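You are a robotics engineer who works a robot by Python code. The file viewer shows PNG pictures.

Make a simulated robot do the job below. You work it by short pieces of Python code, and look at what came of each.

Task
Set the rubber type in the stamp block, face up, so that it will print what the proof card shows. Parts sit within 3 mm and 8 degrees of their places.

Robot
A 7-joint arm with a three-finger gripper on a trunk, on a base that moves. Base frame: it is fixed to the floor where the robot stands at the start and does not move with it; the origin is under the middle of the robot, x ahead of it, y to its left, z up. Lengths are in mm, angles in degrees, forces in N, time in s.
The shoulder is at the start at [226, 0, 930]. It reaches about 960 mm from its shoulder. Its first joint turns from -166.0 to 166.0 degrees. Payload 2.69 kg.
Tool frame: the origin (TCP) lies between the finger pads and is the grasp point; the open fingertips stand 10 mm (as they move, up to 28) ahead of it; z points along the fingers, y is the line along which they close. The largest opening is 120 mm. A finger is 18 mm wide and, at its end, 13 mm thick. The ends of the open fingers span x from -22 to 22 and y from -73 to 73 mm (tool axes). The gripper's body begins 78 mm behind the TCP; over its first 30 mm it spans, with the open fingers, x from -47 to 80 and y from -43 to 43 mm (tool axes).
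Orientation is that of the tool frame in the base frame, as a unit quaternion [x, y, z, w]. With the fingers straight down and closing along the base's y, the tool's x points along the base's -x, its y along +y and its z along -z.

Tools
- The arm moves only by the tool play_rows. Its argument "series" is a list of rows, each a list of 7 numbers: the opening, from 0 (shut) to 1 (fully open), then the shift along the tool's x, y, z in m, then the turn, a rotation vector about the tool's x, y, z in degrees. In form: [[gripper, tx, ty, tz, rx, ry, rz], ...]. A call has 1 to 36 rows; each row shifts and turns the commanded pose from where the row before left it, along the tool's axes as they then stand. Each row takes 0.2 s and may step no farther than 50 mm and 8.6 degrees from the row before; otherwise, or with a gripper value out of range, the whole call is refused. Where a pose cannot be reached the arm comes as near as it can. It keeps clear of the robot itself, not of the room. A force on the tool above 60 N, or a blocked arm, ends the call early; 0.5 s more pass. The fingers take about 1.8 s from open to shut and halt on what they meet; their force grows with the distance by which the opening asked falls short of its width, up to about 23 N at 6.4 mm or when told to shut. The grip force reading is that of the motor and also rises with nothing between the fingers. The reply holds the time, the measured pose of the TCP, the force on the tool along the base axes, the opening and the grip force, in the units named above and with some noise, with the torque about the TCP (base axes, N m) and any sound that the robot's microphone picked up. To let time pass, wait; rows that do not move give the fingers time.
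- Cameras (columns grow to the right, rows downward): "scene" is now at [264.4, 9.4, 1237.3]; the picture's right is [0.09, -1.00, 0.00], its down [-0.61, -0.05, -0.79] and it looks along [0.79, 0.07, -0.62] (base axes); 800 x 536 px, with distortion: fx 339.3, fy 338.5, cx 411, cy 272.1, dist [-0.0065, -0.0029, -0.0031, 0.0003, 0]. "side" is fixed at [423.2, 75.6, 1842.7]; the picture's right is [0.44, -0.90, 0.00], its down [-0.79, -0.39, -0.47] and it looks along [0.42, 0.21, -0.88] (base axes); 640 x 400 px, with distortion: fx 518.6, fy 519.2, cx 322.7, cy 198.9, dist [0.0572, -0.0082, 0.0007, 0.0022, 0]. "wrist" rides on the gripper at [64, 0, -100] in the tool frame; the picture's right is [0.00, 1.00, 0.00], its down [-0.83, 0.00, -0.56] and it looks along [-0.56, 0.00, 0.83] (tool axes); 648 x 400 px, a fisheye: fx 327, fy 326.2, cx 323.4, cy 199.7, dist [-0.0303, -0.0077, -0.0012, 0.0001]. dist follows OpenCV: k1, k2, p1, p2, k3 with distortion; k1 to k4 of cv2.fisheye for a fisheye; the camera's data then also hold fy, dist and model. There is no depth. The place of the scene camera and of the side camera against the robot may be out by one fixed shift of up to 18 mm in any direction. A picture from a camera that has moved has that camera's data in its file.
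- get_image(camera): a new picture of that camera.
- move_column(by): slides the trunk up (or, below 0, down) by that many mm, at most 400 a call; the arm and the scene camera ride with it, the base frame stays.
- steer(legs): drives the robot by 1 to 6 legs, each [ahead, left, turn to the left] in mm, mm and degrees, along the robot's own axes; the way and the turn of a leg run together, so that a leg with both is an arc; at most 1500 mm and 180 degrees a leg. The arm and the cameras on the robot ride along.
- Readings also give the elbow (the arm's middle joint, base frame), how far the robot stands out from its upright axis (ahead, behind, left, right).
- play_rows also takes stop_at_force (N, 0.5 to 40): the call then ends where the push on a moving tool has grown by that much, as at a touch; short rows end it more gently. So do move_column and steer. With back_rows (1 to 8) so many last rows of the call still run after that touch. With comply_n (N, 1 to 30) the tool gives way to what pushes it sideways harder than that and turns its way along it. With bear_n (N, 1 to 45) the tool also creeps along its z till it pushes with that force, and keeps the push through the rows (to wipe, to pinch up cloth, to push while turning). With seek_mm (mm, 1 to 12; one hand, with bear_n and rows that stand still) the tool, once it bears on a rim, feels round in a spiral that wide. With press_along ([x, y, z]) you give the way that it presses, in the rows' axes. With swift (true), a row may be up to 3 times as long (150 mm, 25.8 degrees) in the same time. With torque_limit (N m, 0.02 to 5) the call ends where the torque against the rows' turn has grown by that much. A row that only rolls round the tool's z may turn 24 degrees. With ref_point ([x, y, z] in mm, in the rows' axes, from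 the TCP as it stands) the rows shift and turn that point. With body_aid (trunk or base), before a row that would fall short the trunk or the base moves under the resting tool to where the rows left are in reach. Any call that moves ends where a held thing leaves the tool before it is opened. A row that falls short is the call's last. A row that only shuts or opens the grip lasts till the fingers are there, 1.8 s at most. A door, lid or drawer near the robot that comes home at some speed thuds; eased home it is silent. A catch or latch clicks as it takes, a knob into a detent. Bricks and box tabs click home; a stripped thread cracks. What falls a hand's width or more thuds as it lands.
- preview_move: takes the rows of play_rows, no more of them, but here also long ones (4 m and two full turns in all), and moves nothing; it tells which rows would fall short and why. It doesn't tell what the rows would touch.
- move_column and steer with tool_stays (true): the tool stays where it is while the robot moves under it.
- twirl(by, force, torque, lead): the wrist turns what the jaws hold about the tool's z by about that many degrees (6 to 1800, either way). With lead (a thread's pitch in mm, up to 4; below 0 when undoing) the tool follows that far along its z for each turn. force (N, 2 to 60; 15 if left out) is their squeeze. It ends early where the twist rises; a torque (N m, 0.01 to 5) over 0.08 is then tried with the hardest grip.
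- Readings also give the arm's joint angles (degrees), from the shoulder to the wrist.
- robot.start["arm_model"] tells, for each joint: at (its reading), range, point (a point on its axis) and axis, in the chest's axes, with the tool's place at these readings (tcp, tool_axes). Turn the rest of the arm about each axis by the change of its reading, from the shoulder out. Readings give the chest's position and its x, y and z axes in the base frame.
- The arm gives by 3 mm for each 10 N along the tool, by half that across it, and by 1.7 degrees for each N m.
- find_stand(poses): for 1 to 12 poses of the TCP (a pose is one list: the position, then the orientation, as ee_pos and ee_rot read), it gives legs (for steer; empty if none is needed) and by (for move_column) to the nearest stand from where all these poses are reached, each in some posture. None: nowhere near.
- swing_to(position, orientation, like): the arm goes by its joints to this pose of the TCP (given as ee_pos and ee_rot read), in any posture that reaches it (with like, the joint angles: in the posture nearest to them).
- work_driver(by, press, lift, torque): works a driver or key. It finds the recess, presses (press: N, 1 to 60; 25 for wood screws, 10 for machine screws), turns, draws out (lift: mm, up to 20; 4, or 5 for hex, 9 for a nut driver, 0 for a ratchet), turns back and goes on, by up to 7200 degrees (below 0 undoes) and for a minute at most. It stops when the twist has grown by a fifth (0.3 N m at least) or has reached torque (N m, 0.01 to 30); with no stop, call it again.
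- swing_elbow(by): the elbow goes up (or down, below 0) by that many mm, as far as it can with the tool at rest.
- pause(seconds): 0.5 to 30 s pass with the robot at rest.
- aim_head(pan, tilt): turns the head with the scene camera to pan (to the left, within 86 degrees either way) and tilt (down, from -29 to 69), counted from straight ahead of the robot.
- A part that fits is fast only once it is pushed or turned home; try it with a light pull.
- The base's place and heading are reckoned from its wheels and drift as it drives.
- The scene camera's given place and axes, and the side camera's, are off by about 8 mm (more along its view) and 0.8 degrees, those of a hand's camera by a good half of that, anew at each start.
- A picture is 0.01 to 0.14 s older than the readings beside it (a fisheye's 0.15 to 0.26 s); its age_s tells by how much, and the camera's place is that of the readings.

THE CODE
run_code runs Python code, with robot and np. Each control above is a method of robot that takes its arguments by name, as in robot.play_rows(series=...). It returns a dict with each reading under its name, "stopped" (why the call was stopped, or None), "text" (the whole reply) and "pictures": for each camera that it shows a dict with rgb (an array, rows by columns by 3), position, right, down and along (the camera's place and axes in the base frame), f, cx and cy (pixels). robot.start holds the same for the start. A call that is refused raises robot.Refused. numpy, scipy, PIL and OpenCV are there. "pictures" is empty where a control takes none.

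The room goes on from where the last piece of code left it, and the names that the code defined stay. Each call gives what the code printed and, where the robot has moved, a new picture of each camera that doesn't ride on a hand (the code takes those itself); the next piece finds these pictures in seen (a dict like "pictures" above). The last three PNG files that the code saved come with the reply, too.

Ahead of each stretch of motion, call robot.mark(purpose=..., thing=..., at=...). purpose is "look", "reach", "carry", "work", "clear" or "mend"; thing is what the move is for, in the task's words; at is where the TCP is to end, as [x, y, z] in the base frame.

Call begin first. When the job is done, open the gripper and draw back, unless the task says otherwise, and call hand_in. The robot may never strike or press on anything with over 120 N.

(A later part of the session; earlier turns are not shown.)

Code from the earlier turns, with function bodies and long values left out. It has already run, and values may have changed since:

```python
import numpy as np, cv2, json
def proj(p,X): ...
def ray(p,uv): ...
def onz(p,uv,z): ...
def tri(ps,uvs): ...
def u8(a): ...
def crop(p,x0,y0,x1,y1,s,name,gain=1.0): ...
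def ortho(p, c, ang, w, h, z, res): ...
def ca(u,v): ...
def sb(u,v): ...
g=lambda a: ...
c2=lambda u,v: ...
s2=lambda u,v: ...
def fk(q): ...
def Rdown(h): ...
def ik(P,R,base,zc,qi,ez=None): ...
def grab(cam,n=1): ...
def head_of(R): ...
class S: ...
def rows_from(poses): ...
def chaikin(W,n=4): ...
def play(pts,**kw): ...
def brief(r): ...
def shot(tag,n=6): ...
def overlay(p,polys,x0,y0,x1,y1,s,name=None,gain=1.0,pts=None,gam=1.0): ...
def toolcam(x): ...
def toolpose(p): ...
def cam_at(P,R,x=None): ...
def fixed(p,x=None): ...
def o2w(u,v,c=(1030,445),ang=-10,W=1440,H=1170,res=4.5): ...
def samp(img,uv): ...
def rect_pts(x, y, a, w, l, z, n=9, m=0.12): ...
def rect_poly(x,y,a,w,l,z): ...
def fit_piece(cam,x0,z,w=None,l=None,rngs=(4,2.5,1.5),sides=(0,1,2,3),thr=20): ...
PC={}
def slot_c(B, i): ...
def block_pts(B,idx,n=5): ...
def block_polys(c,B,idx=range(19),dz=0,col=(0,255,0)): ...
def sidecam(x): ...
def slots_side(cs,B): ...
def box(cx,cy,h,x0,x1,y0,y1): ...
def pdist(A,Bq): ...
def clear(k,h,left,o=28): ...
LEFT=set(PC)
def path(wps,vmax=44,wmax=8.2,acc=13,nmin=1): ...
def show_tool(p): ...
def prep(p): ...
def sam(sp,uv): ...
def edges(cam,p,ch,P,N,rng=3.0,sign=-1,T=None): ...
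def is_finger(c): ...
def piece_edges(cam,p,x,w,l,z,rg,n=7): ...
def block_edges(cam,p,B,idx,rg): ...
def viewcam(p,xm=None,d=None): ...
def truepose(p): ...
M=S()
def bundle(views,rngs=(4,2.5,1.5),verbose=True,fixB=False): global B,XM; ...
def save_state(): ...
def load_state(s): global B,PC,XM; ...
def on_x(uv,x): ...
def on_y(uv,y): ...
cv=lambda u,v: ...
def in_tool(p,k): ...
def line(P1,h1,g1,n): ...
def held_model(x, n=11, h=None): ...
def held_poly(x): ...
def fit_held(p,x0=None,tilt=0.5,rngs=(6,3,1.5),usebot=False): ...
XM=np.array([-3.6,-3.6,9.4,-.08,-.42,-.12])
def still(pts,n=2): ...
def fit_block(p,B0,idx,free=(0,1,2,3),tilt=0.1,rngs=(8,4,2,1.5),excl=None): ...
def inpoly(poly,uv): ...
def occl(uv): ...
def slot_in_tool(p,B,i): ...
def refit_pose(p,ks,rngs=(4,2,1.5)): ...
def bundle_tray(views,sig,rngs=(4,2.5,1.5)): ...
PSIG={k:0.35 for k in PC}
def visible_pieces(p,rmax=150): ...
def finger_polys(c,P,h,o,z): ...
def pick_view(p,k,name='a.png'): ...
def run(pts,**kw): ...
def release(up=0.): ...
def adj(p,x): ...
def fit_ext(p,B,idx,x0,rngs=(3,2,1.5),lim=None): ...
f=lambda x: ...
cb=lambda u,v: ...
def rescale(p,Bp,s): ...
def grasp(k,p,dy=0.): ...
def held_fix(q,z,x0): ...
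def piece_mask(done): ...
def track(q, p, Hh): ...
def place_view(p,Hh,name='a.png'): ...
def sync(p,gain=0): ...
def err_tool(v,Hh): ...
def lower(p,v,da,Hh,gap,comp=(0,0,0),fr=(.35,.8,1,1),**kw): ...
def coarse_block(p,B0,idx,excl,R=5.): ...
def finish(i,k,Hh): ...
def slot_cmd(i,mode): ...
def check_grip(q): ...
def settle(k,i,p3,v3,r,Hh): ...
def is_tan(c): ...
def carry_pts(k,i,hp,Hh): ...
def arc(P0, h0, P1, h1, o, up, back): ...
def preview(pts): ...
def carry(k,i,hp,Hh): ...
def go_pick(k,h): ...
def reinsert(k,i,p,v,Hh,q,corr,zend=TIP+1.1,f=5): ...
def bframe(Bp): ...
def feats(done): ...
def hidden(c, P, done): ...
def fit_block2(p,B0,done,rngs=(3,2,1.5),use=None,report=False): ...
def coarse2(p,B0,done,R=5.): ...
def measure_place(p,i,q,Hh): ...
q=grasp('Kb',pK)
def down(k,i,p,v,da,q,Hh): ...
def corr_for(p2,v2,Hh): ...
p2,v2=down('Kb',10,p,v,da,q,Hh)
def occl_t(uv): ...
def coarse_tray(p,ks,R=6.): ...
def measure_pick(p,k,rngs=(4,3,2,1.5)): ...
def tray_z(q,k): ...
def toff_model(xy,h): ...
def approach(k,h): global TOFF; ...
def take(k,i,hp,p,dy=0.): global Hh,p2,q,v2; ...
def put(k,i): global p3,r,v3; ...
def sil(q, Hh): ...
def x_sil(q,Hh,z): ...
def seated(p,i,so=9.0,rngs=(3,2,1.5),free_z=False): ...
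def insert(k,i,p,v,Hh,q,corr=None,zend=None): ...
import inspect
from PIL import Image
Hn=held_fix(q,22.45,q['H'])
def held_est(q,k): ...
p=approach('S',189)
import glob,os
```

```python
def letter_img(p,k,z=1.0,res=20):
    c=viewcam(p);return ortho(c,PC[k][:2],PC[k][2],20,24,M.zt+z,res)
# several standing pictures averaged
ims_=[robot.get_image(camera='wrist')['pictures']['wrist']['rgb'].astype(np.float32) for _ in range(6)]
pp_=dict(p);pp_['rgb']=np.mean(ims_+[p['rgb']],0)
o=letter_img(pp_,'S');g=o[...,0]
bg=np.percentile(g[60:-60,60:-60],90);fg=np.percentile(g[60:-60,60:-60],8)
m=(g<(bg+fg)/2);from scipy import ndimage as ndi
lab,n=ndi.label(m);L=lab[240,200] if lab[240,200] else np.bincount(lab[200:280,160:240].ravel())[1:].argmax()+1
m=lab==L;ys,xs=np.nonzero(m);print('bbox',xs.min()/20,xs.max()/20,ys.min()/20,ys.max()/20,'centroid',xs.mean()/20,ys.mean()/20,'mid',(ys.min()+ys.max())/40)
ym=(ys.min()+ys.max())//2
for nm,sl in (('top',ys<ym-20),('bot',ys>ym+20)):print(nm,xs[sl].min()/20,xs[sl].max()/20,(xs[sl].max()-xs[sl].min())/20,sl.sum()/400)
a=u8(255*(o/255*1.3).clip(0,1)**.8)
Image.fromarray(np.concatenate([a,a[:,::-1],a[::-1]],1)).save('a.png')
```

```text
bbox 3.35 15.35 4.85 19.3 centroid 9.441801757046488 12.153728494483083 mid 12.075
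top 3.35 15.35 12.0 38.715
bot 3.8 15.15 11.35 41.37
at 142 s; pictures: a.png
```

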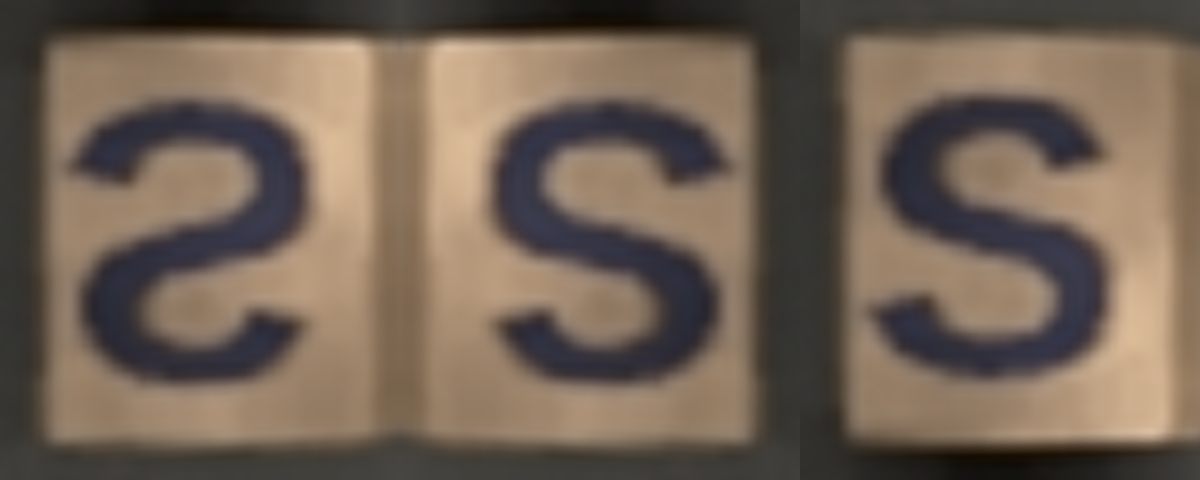

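```python
PC['S'][2]+=180
take('S',9,336,p)
```

```text
t 144.1 pos [960.1, 513.0, 791.2] h 189.17 tilt [ 0.03 -0.32] F [0.1, 0.2, 0.0] T [-0.01, 0.0, 0.01] w 20.0 gf 13.2 q [-49.5, 98.4, 83.5, 96.6, 80.8, 95.2, 61.4] elb [609.4, 599.7, 985.7] trunk [-508.0, 105.0]  
    ['mean force: [-0.02, -0.16, -0.2]']
held [-0.77  0.04 23.68  0.   -0.    0.38] 0.239 [11, 11, 11, 11] [(-0.25, 8), (1.47, 2)]
z by size 23.68 by outline 24.18 by tray 23.676084590438904 x by fit -0.77, by outline [-0.98 -0.88]
[-0.93 -0.03 23.68  0.   -0.    0.38]
24 rows; every row is in reach
t 149.4 pos [796.4, 22.8, 828.9] h 336.74 tilt [-0.38 -0.25] F [0.3, -0.2, 0.0] T [-0.03, -0.01, 0.01] w 20.0 gf 12.6 q [0.4, 110.4, 78.1, 123.9, 66.2, 87.8, -164.2] elb [813.8, 387.2, 1062.2] trunk [-508.0, 105.0]  
    ['mean force: [-0.15, 0.18, -0.64]']
block [805.59  51.73 775.64 -23.46] score 0.85 tilt [ 0.26 -0.01] mad 0.183 [47, 115] slot [-3.19 -2.44 53.04] yaw -0.28 slip (array([ 0.01, -0.22, -1.16,  0.03]), 0.96)
err [-2.16 -2.36]
t 150.7 pos [795.5, 22.8, 818.2] h 336.74 tilt [-0.38 -0.25] F [-0.1, -0.5, -1.2] T [-0.03, -0.02, -0.01] w 20.0 gf 13.1 q [0.7, 110.0, 79.4, 124.8, 67.3, 86.6, -164.9] elb [816.1, 387.6, 1058.1] trunk [-508.0, 105.0]  
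    ['mean force: [0.1, 0.23, -0.57]']
block [805.95  51.72 775.98 -23.46] score 0.88 tilt [ 0.06 -0.04] mad 0.172 [48, 110] slot [-1.27 -0.05 41.64] yaw -0.22 slip (array([-0.01, -0.22,  0.02,  0.01]), 0.97)
err [-0.24  0.03] realised [-1.91 -2.39 11.4 ]
corr [-0.1   0.23]
at 151 s; pictures: scene, side, b.png
```

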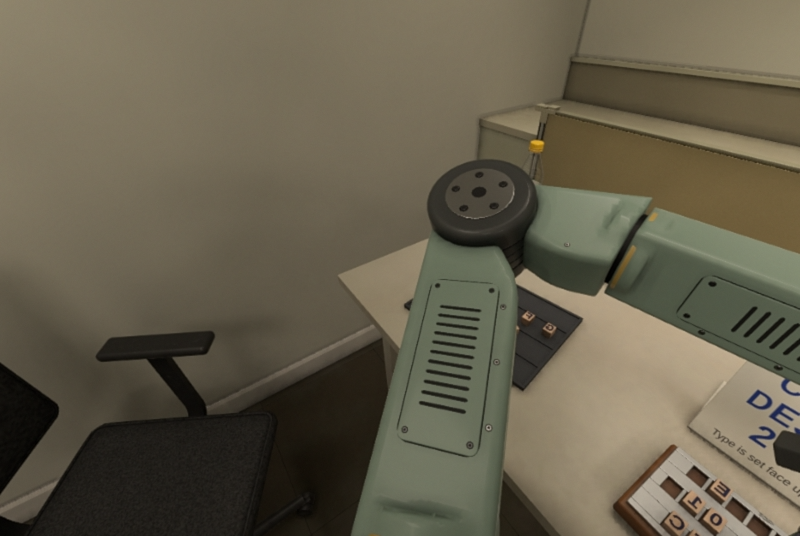

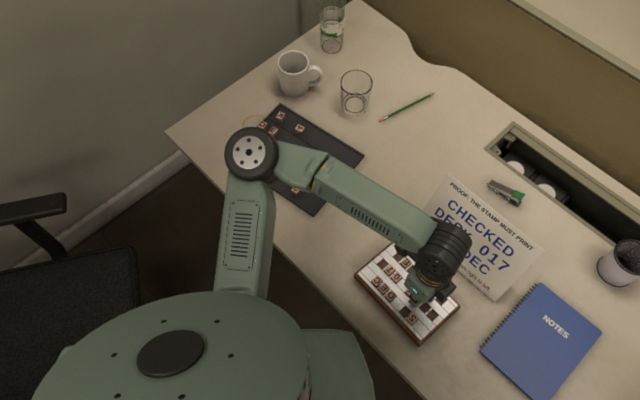

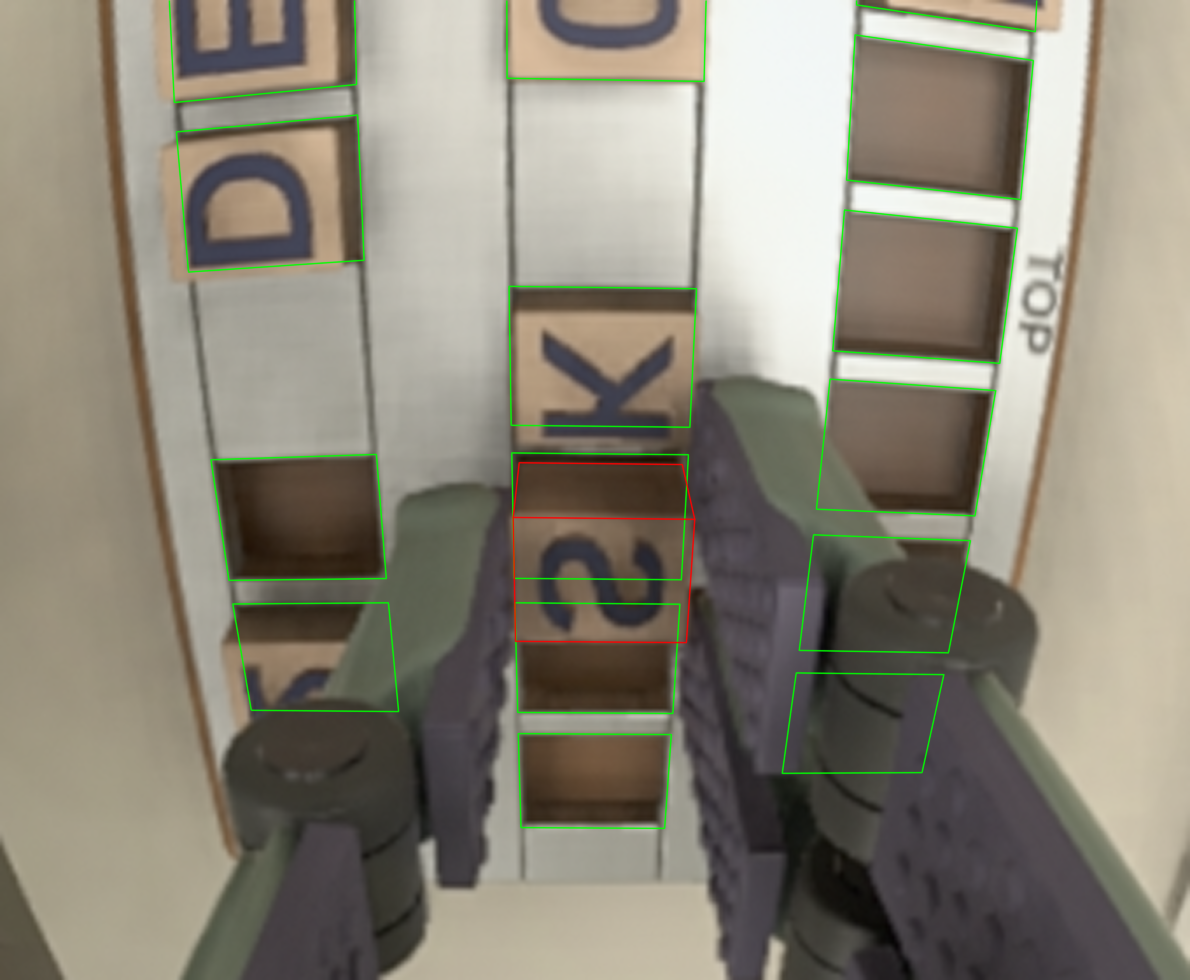

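```python
c=viewcam(pp_);ks=sorted(LEFT);print(ks,{k:np.round(PC[k],1).tolist() for k in ks},{k:PSIG[k] for k in ks})
from PIL import ImageDraw
tiles=[]
for k in ks:
    o=u8(255*(ortho(c,PC[k][:2],PC[k][2],30,34,M.zt+1,8)/255*1.3).clip(0,1)**.8);im=Image.fromarray(o);ImageDraw.Draw(im).text((4,4),k+' %.0f'%PC[k][2],fill=(0,255,0));tiles.append(np.array(im))
while len(tiles)%5:tiles.append(np.zeros_like(tiles[0]))
Image.fromarray(np.concatenate([np.concatenate(tiles[i:i+5],1) for i in range(0,len(tiles),5)],0)).save('a.png')
im=Image.fromarray(u8(255*(pp_['rgb']/255*1.2).clip(0,1)**.8)).resize((1296,800),Image.LANCZOS);d=ImageDraw.Draw(im)
for k in ks:
    uv=proj(c,np.r_[PC[k][:2],M.zt][None])[0]*2;d.text(tuple(uv+[20,20]),k,fill=(0,255,0))
im.save('c.png')
```

```text
['3', '4', '5', '7', 'Ca', 'Cb', 'Da', 'Db', 'Ea', 'Ed', 'F', 'G', 'Ka', 'R'] {'3': [940.0, 460.5, -10.6], '4': [1085.1, 448.8, 267.3], '5': [923.1, 376.6, -10.6], '7': [1008.1, 520.6, -19.1], 'Ca': [991.4, 484.8, 35.5], 'Cb': [984.9, 371.7, 233.6], 'Da': [1053.2, 540.5, 175.3], 'Db': [1008.3, 549.0, -2.1], 'Ea': [1049.0, 507.0, -7.5], 'Ed': [964.1, 551.9, 46.3], 'F': [1025.1, 356.3, -10.9], 'G': [1016.7, 314.3, -11.1], 'Ka': [1099.2, 512.4, 180.8], 'R': [982.6, 408.4, -11.3]} {'3': 0.35, '4': 0.4, '5': 0.35, '7': 0.4, 'Ca': 0.35, 'Cb': 0.35, 'Da': 1.0, 'Db': 1.0, 'Ea': 0.4, 'Ed': 0.5, 'F': 0.35, 'G': 0.35, 'Ka': 0.4, 'R': 0.35}
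at 151 s; pictures: a.png, c.png
```

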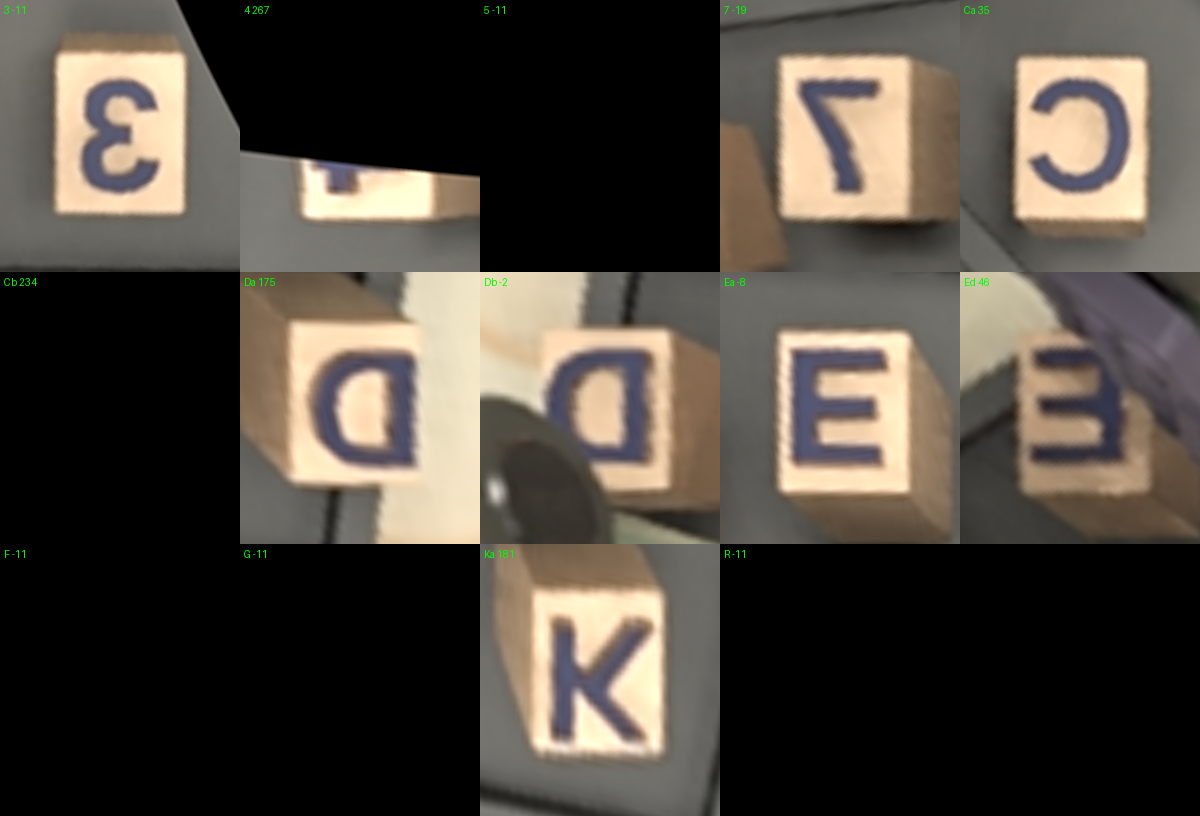

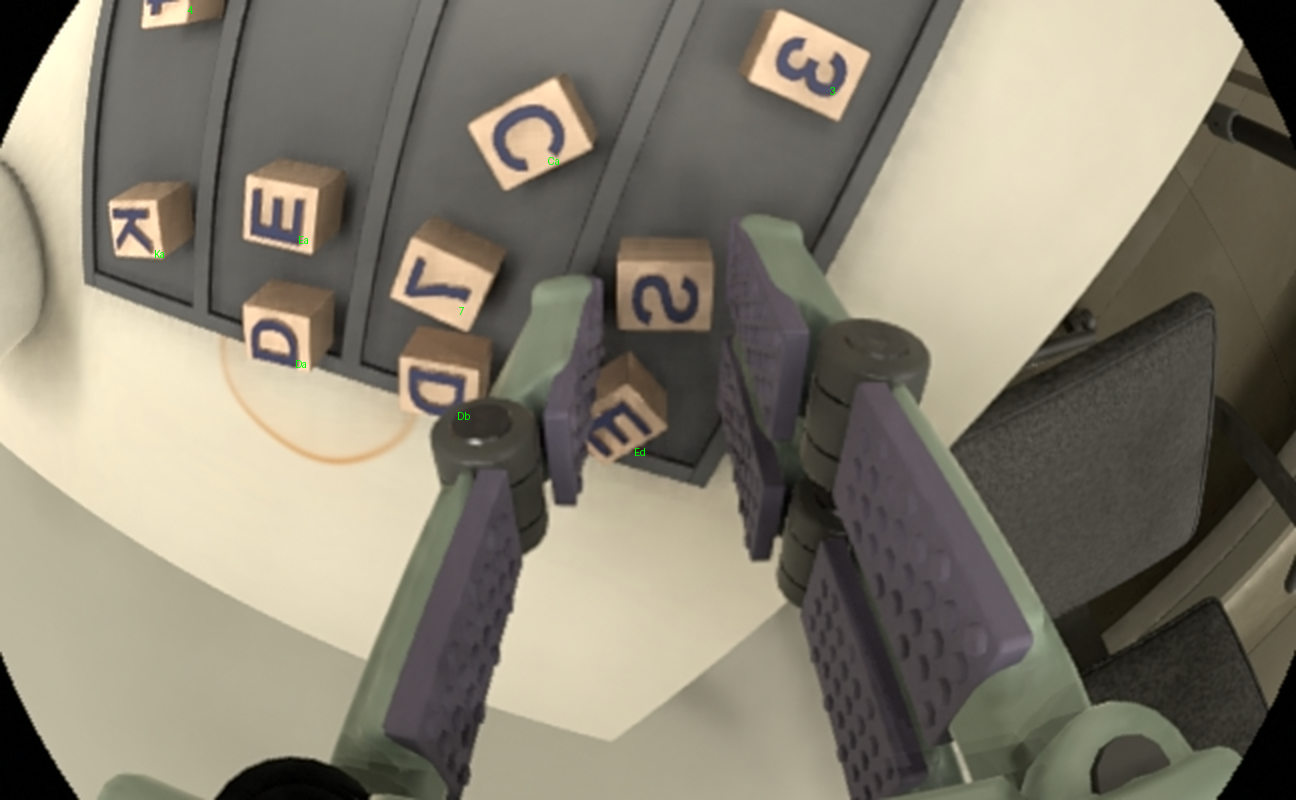

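```python
PC['Ea'][2]=172.5;PC['Ka'][2]=0.8
print([ (n,type(globals()[n]).__name__) for n in ('S2','C2','cs','cp','SS','SC','S0')])
s_=robot.get_image(camera='side')['pictures']['side']
Image.fromarray(s_['rgb'][0:230,200:440]).resize((1200,1150),Image.LANCZOS).save('a.png')
for z in (760,768,855):
    print(z,[np.round(((lambda d:s_['position']+d*(z-s_['position'][2])/d[2])(ray(s_,np.array(uv,float))[0])),0) for uv in ((293,60),(293,88),(355,82),(355,107),(282,104),(280,116))])
```

```text
[('S2', 'dict'), ('C2', 'dict'), ('cs', 'dict'), ('cp', 'dict'), ('SS', 'dict'), ('SC', 'dict'), ('S0', 'dict')]
760 [array([1297.,  595.,  760.]), array([1210.,  549.,  760.]), array([1301.,  409.,  760.]), array([1225.,  374.,  760.]), array([1150.,  550.,  760.]), array([1113.,  536.,  760.])]
768 [array([1290.,  591.,  768.]), array([1204.,  546.,  768.]), array([1294.,  407.,  768.]), array([1219.,  372.,  768.]), array([1144.,  547.,  768.]), array([1108.,  533.,  768.])]
855 [array([1220.,  549.,  855.]), array([1141.,  508.,  855.]), array([1224.,  380.,  855.]), array([1154.,  348.,  855.]), array([1086.,  509.,  855.]), array([1053.,  496.,  855.])]
at 151 s; pictures: a.png
```

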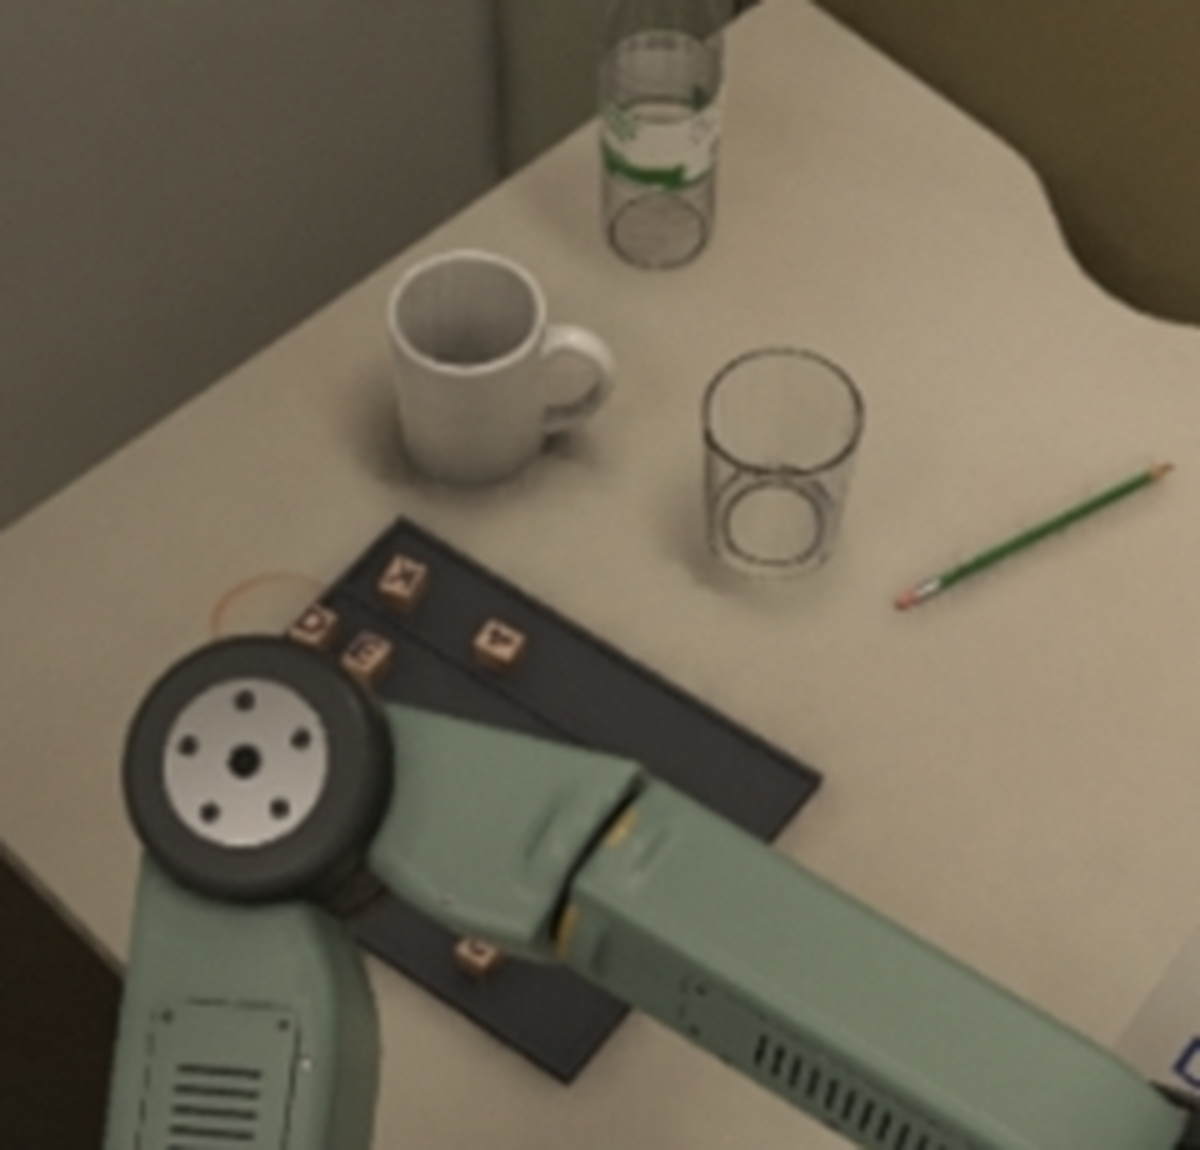

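```python
put('S',9)
p=approach('Da',355)
```

```text
t 152.3 pos [793.8, 21.3, 811.2] h 336.74 tilt [-0.38 -0.25] F [0.2, 0.5, -0.2] T [0.0, 0.01, 0.0] w 20.0 gf 12.6 q [0.9, 109.7, 80.3, 125.3, 68.0, 85.9, -165.3] elb [816.8, 384.7, 1057.1] trunk [-508.0, 105.0]  
    ['mean force: [0.24, 0.3, -0.16]']
block [805.48  51.88 776.8  -23.48] score 0.85 tilt [ 0.1  -0.02] mad 0.208 [42, 109] slot [-0.68  0.04 34.18] yaw -0.23 slip (array([-0.08, -0.73, -0.77,  1.13]), 0.97)
err [0.35 0.12] realised [-0.59 -0.09  7.45] cmd [-0.1   0.23  7.44] depth in slot 5.5
t 152.9 pos [794.3, 21.7, 811.1] h 336.84 tilt [0.1  0.06] F [-0.8, 0.0, 0.0] T [0.0, -0.01, -0.02] w 24.1 gf 0.0 q [1.0, 110.0, 80.4, 125.3, 68.2, 86.0, -165.5] elb [817.3, 381.9, 1058.0] trunk [-508.0, 105.0]  
    ['mean force: [-0.21, -0.14, -0.62]']
18 rows; every row is in reach
t 157.0 pos [1051.0, 535.2, 806.4] h 355.54 tilt [-0.32  0.17] F [1.1, 1.0, 0.1] T [-0.03, 0.01, 0.0] w 24.1 gf 0.2 q [-34.1, 98.6, 84.6, 71.2, 83.5, 98.3, -94.9] elb [696.3, 557.6, 987.3] trunk [-508.0, 105.0]  
    ['mean force: [0.41, 0.01, -0.39]']
Da in tool [ 0.48  0.84 37.76] yaw 0.11 edges [9, 9, 5, 7] mad 0.18 score 0.66 d [ 0.76  5.72 -0.43  0.05  0.1  -0.02] seen ['Da', 'Ea', '7', 'Ed', 'Db'] moved {}
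toff [ 0.45 -5.85]
room [(np.float64(4.7), 'Ea')]
at 157 s; pictures: scene, side, b.png, a.png
```

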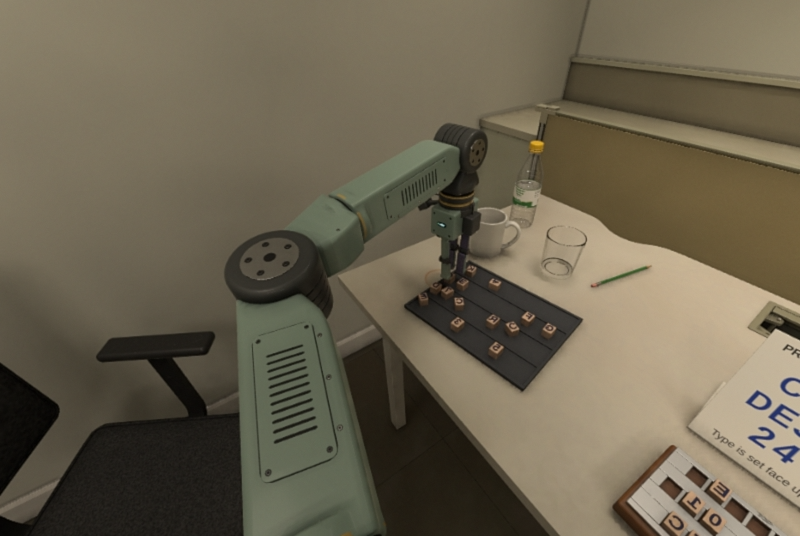

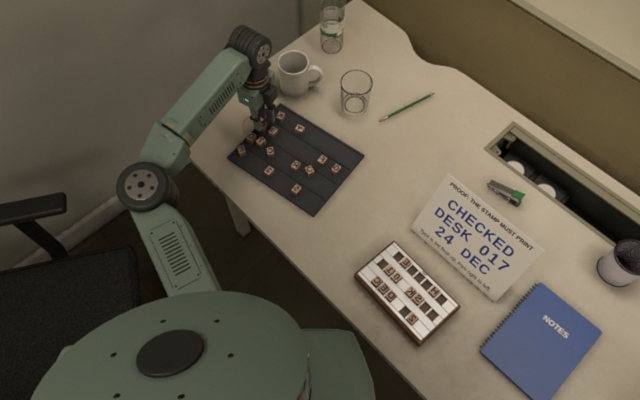

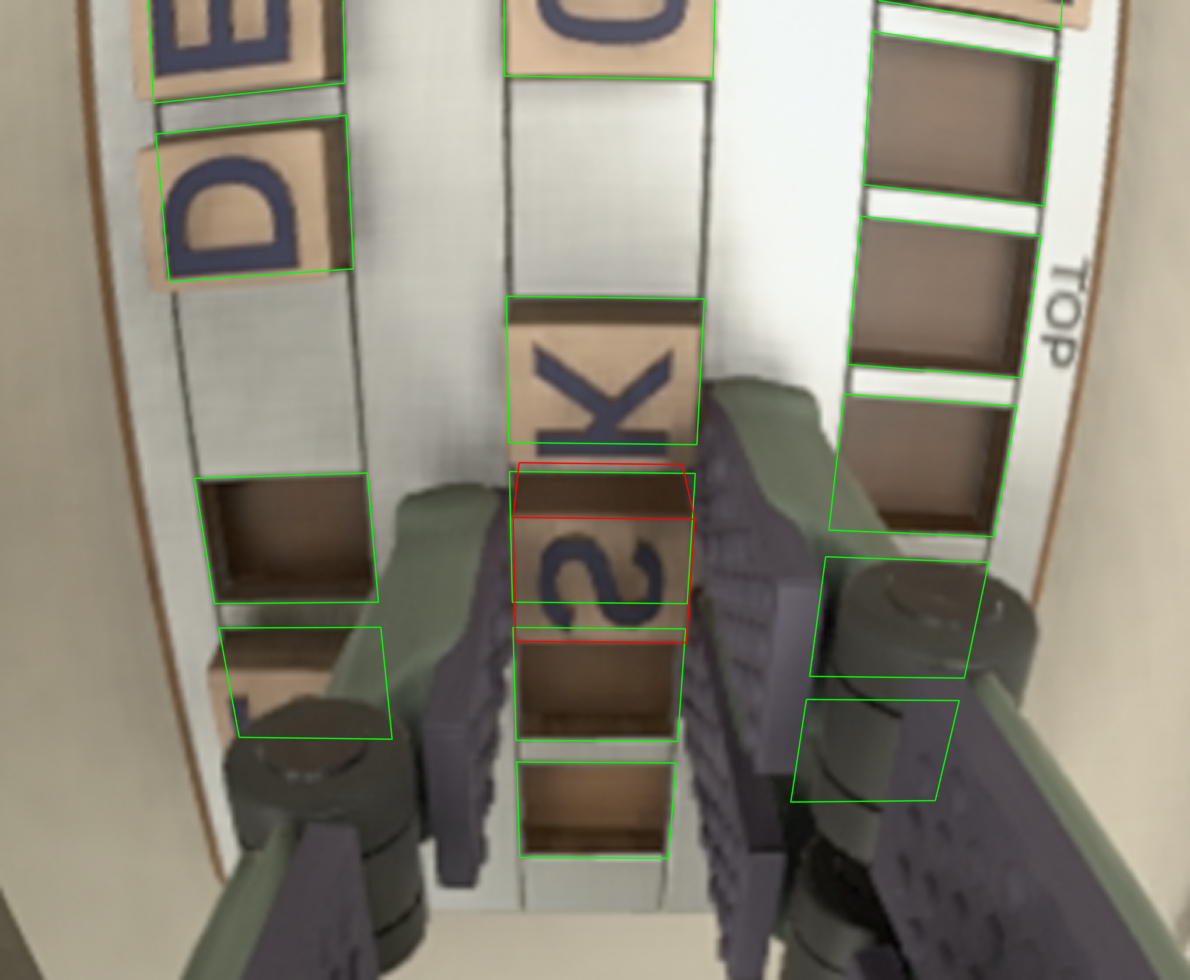

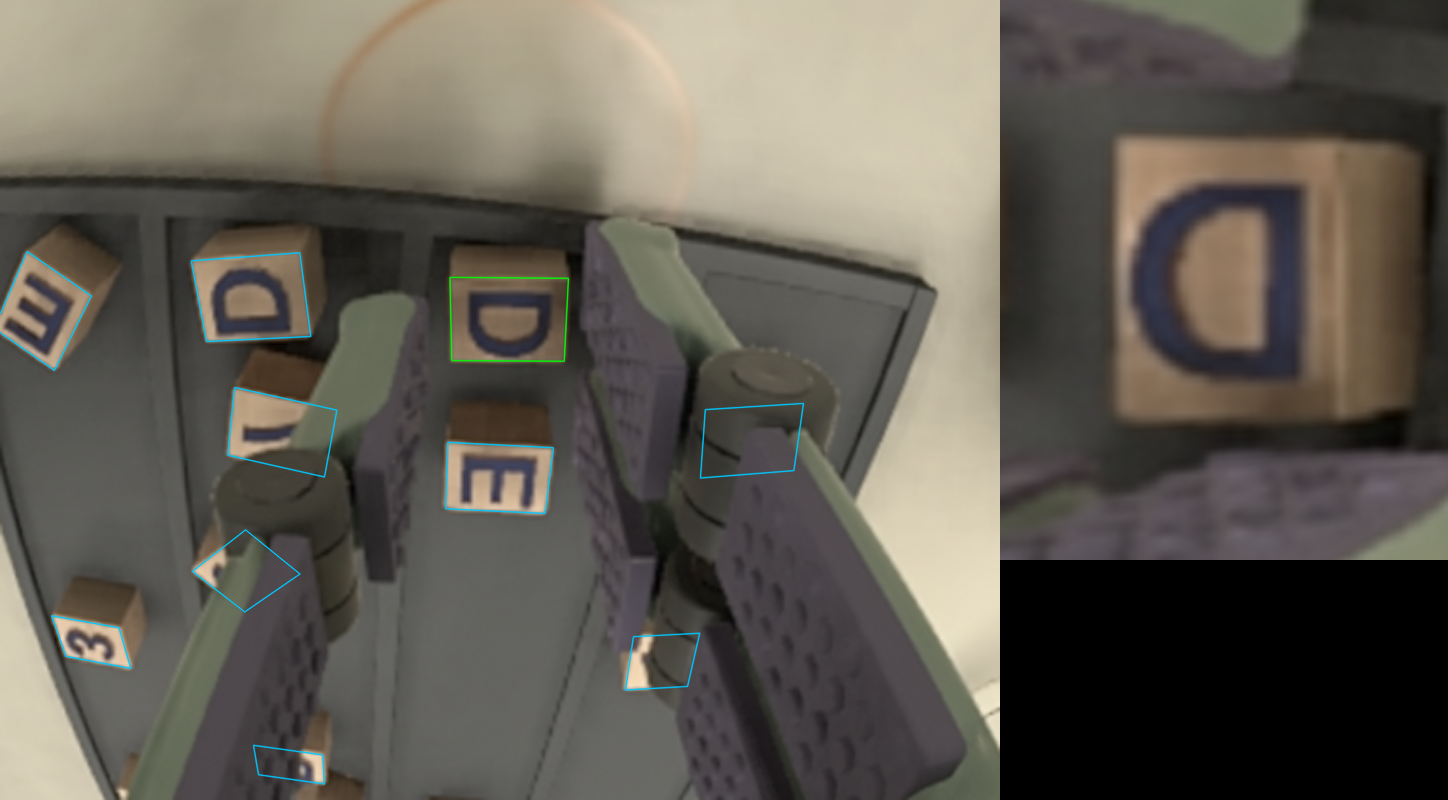

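```python
take('Da',7,156,p)
```

```text
t 158.8 pos [1052.6, 534.5, 790.8] h 355.54 tilt [-0.32  0.01] F [-0.3, -0.2, 0.1] T [0.02, 0.02, -0.02] w 19.8 gf 13.6 q [-34.2, 97.6, 85.4, 71.6, 84.2, 97.1, -95.1] elb [697.6, 559.7, 979.5] trunk [-508.0, 105.0]  
    ['mean force: [0.24, -0.13, -0.02]']
held [ 0.39 -0.15 22.6  -0.   -0.   -0.64] 0.157 [0, 11, 10, 11] [(-0.32, 17), (2.04, 5)]
z by size 22.60 by outline 23.89 by tray 23.261893280655386 x by fit 0.17, by outline [-0.02  0.15]
[ 0.07 -0.11 23.03 -0.   -0.   -0.64]
30 rows; every row is in reach
t 165.3 pos [782.0, -15.1, 827.2] h 157.16 tilt [0. 0.] F [0.5, -0.3, -0.2] T [0.03, -0.01, 0.0] w 19.8 gf 13.6 q [10.0, 101.2, 74.5, 121.6, 72.2, 96.9, 7.1] elb [846.2, 338.5, 1009.7] trunk [-508.0, 105.0]  
    ['mean force: [0.11, 0.01, -0.29]']
block [807.29  54.39 776.54 -23.46] score 0.74 tilt [-0.03  0.02] mad 0.156 [42, 59] slot [ 1.61  3.51 51.81] yaw -0.57 slip (array([-0.11, -0.09, -0.51,  0.05]), 0.97)
err [1.65 3.68]
t 166.8 pos [779.0, -15.3, 817.8] h 156.24 tilt [0. 0.] F [-0.7, 0.4, -0.1] T [0.02, 0.0, -0.02] w 19.8 gf 12.7 q [10.0, 100.5, 75.5, 122.8, 73.2, 96.2, 7.2] elb [847.4, 339.0, 1004.9] trunk [-508.0, 105.0]  
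    ['mean force: [0.38, -0.02, -0.17]']
block [808.17  55.05 775.83 -23.18] score 0.73 tilt [-0.03  0.06] mad 0.168 [41, 53] slot [ 0.51 -0.4  41.78] yaw 0.50 slip (array([-0.2 , -0.12,  0.41,  0.13]), 0.97)
err [ 0.55 -0.23] realised [ 1.1   3.91 10.03]
corr [ 0.4  -0.43]
at 167 s; pictures: scene, side, b.png
```

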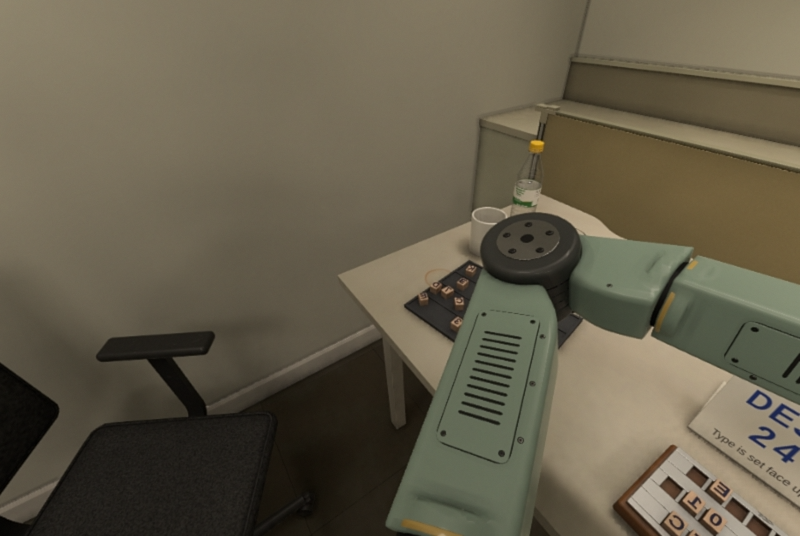

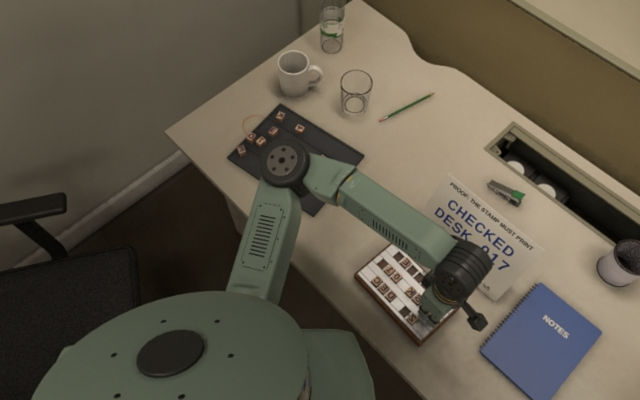

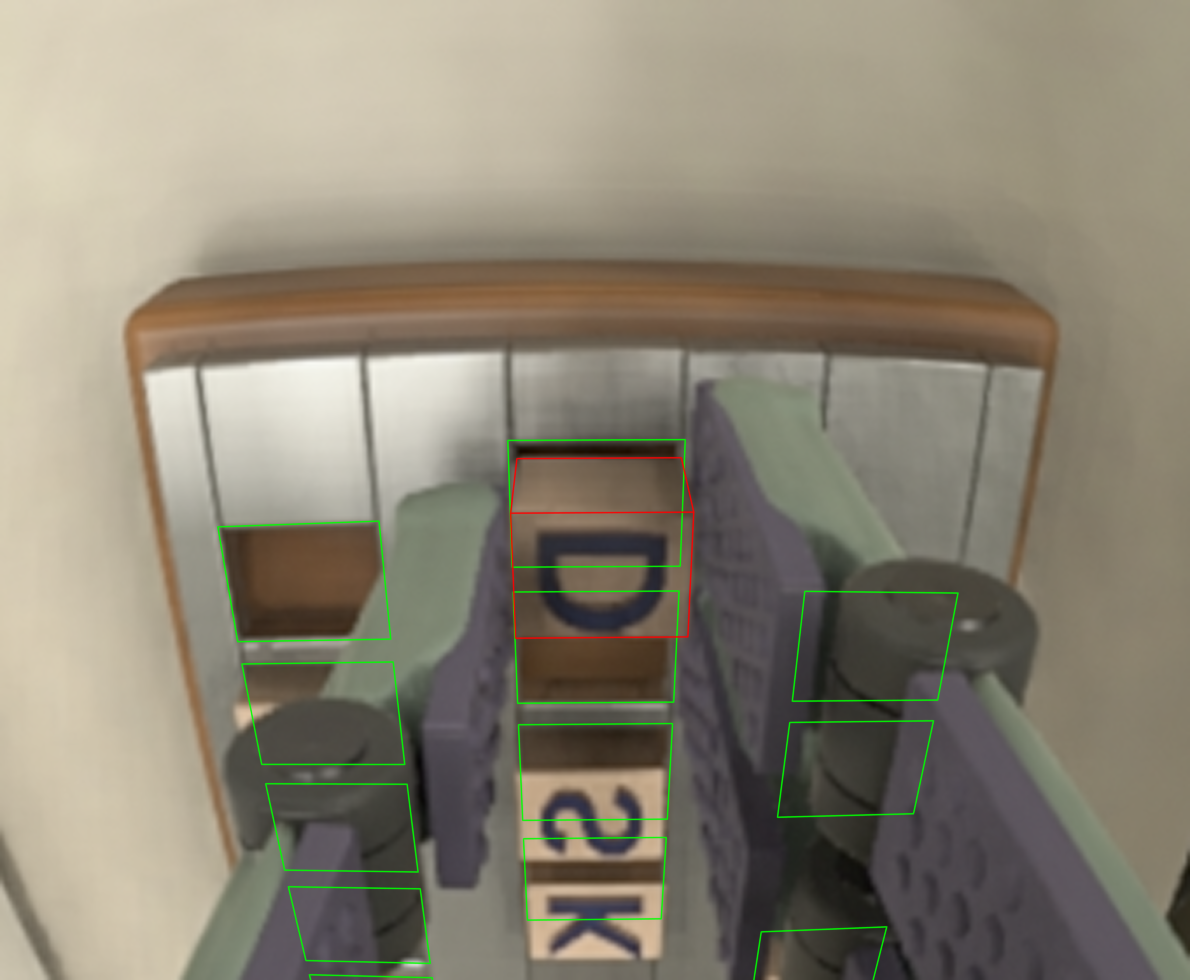

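```python
put('Da',7)
p=approach('Ea',172)
```

```text
t 168.4 pos [777.4, -15.7, 810.6] h 156.24 tilt [0. 0.] F [-0.3, -0.1, 0.4] T [0.03, -0.02, 0.0] w 19.8 gf 12.7 q [10.1, 100.1, 76.4, 123.1, 74.0, 95.6, 7.0] elb [848.3, 335.2, 1001.6] trunk [-508.0, 105.0]  
    ['mean force: [0.1, 0.51, 0.05]']
block [806.71  54.08 776.2  -23.27] score 0.68 tilt [-0.03  0.05] mad 0.181 [32, 49] slot [-0.11 -0.24 34.17] yaw 0.42 slip (array([-0.08,  0.  ,  0.09,  0.1 ]), 0.97)
err [-0.08 -0.08] realised [ 0.63 -0.16  7.61] cmd [ 0.4  -0.43  7.58] depth in slot 4.9
t 169.0 pos [777.3, -15.7, 810.5] h 156.24 tilt [0. 0.] F [1.1, -0.1, -0.2] T [0.01, 0.01, -0.02] w 24.4 gf 0.0 q [10.1, 100.1, 76.4, 123.1, 74.0, 95.6, 7.0] elb [848.3, 335.2, 1001.6] trunk [-508.0, 105.0]  
    ['mean force: [0.19, 0.19, 0.04]']
19 rows; every row is in reach
t 173.3 pos [1047.7, 505.4, 805.9] h 172.78 tilt [-0.09 -0.08] F [-0.7, 0.2, -0.3] T [0.0, 0.04, -0.01] w 24.4 gf 0.1 q [-34.6, 100.3, 86.2, 76.1, 80.7, 96.2, 83.4] elb [697.9, 558.1, 997.0] trunk [-508.0, 105.0]  
    ['mean force: [-0.57, 0.11, 0.06]']
Ea in tool [ 1.52 -0.65 38.62] yaw 0.58 edges [9, 9, 9, 9] mad 0.17 score 0.66 d [ 1.53  3.14  1.97 -0.07 -0.06 -0.08] seen ['Ea', 'Ka', '3', 'Ed', '4', 'Ca'] moved {}
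toff [ 1.28 -4.16]
room [(np.float64(5.4), '7')]
at 173 s; pictures: scene, side, b.png, a.png
```

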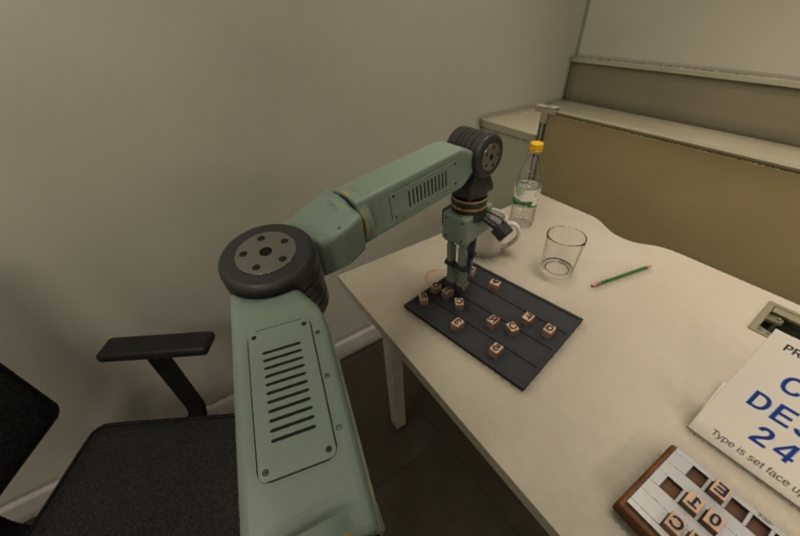

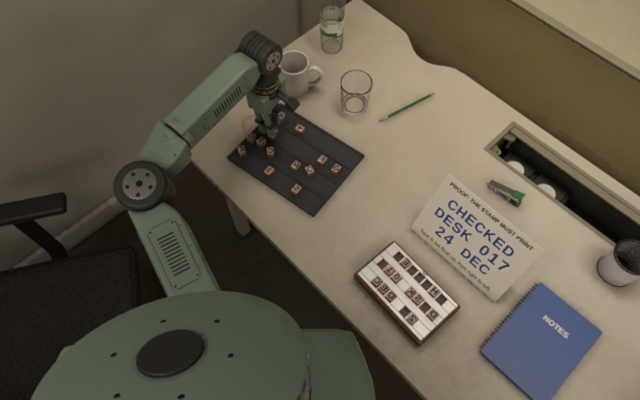

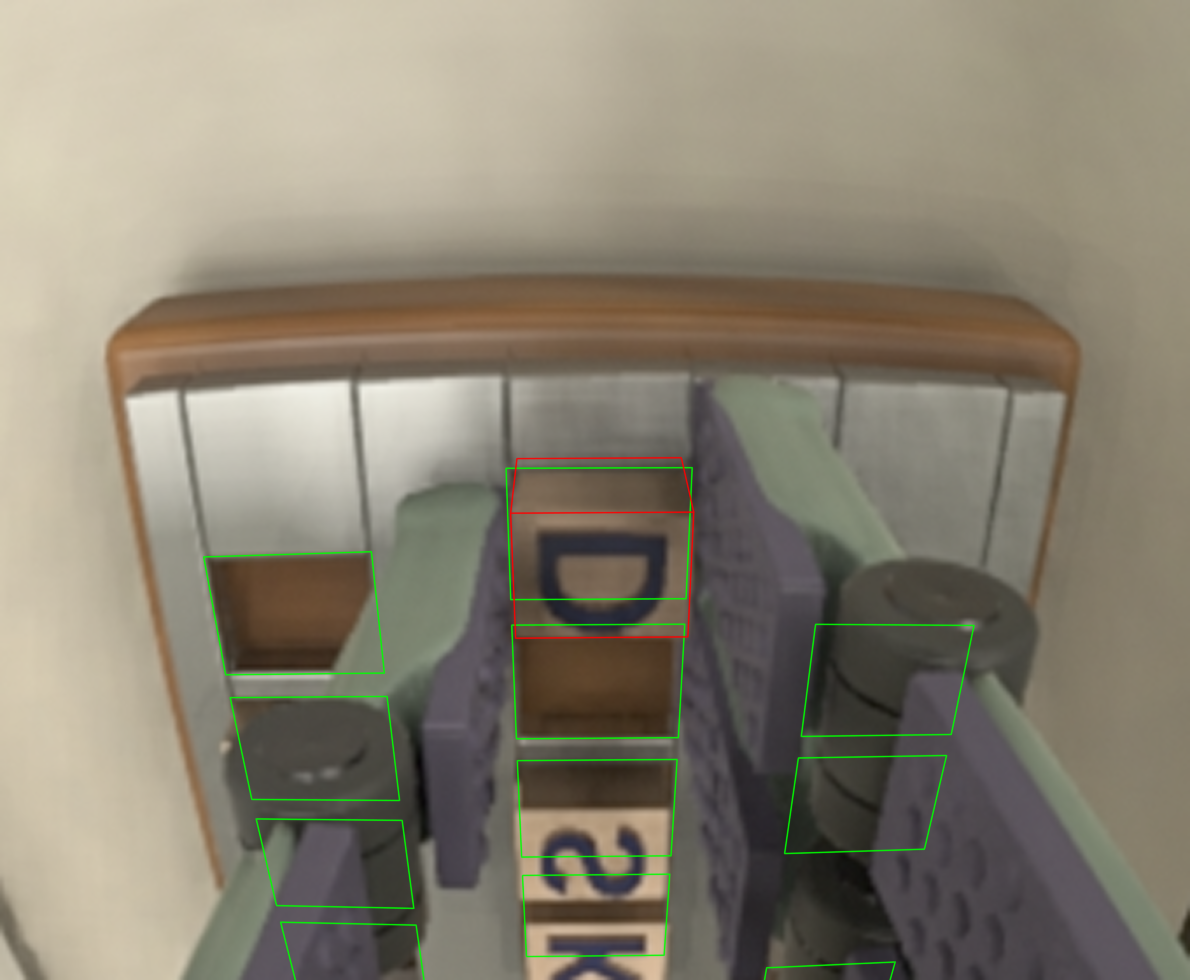

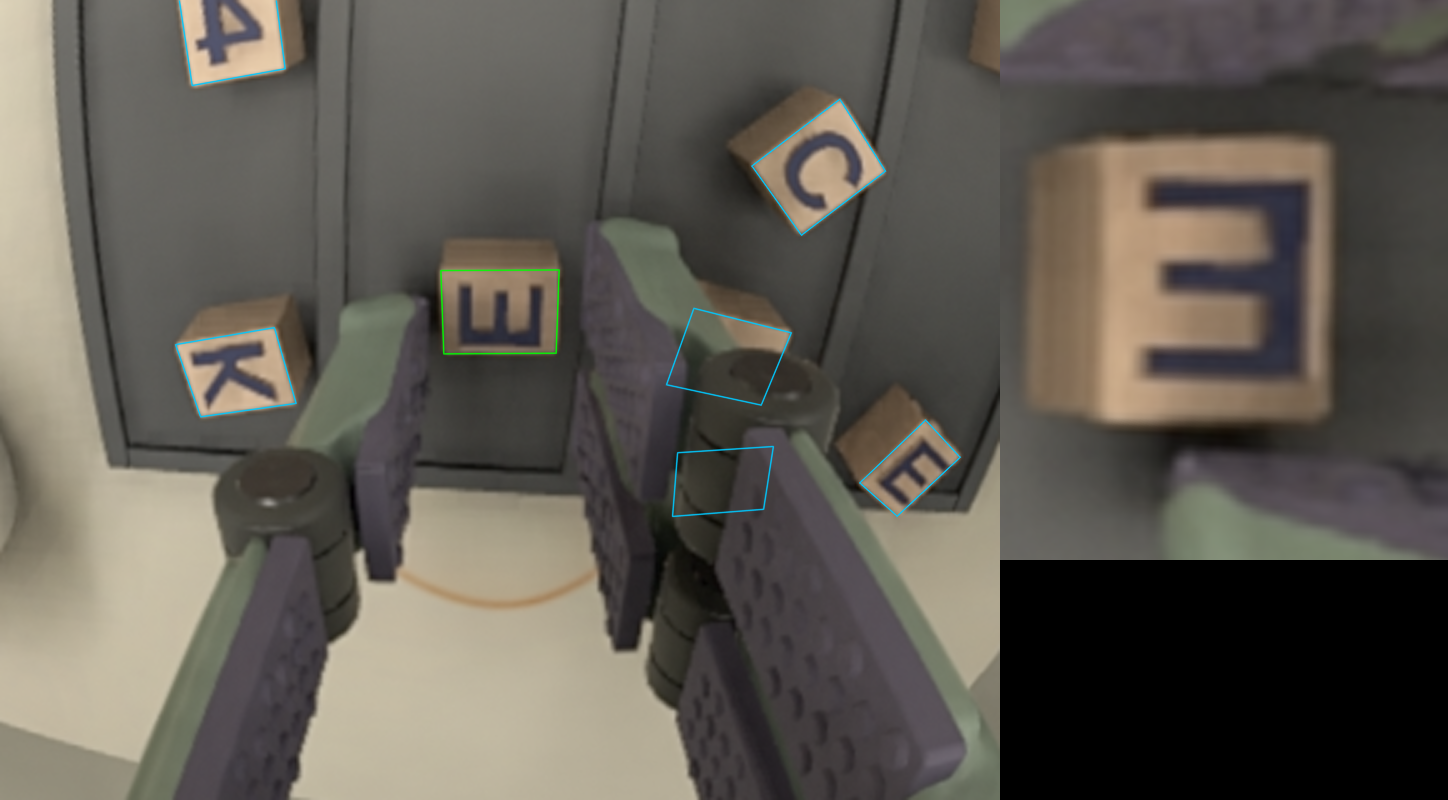

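```python
take('Ea',2,336,p)
```

```text
t 175.2 pos [1049.4, 503.7, 789.6] h 173.35 tilt [-0.01 -0.16] F [0.7, -0.4, -0.6] T [0.03, 0.02, 0.04] w 19.9 gf 13.5 q [-34.8, 99.2, 87.1, 77.1, 81.6, 94.8, 82.3] elb [693.8, 559.8, 990.7] trunk [-508.0, 105.0]  
    ['mean force: [-0.3, -0.21, -0.17]']
held [-0.27 -0.05 21.61 -0.   -0.   -0.33] 0.227 [11, 11, 11, 10] [(-0.73, 11), (-3.1, 0)]
z by size 21.61 by outline 23.28 by tray 21.819765731408893 x by fit -0.34, by outline [-0.75 -0.45]
[-0.6  -0.07 21.75 -0.   -0.   -0.33]
25 rows; every row is in reach
t 180.6 pos [837.3, 18.2, 826.8] h 336.84 tilt [ 0.03 -0.25] F [-0.2, 0.7, -0.7] T [0.0, 0.01, -0.02] w 19.9 gf 13.5 q [1.3, 111.9, 81.7, 117.9, 66.8, 86.6, -158.5] elb [813.1, 378.1, 1068.0] trunk [-508.0, 105.0]  
    ['mean force: [-0.69, -0.39, -0.16]']
block [804.99  52.74 775.32 -23.43] score 0.76 tilt [0.33 0.01] mad 0.139 [56, 129] slot [-2.97 -2.36 51.38] yaw -0.40 slip (array([ 0.05, -0.09, -1.01, -0.03]), 0.97)
err [-2.27 -2.24]
t 181.9 pos [833.5, 17.2, 816.2] h 336.33 tilt [-0.13 -0.22] F [-0.2, 0.5, 0.1] T [-0.03, -0.04, 0.04] w 19.9 gf 13.2 q [1.5, 111.3, 82.9, 118.8, 67.9, 85.6, -158.7] elb [816.2, 379.6, 1065.7] trunk [-508.0, 105.0]  
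    ['mean force: [-0.27, 0.3, 0.13]']
block [804.4   50.29 776.89 -23.74] score 0.75 tilt [0.06 0.06] mad 0.162 [49, 121] slot [-1.84 -0.35 40.54] yaw -0.23 slip (array([ 0.03, -0.2 , -0.09, -0.22]), 0.98)
err [-1.14 -0.23] realised [-1.12 -2.01 10.84]
corr [-0.99 -0.03]
at 182 s; pictures: scene, side, b.png
```

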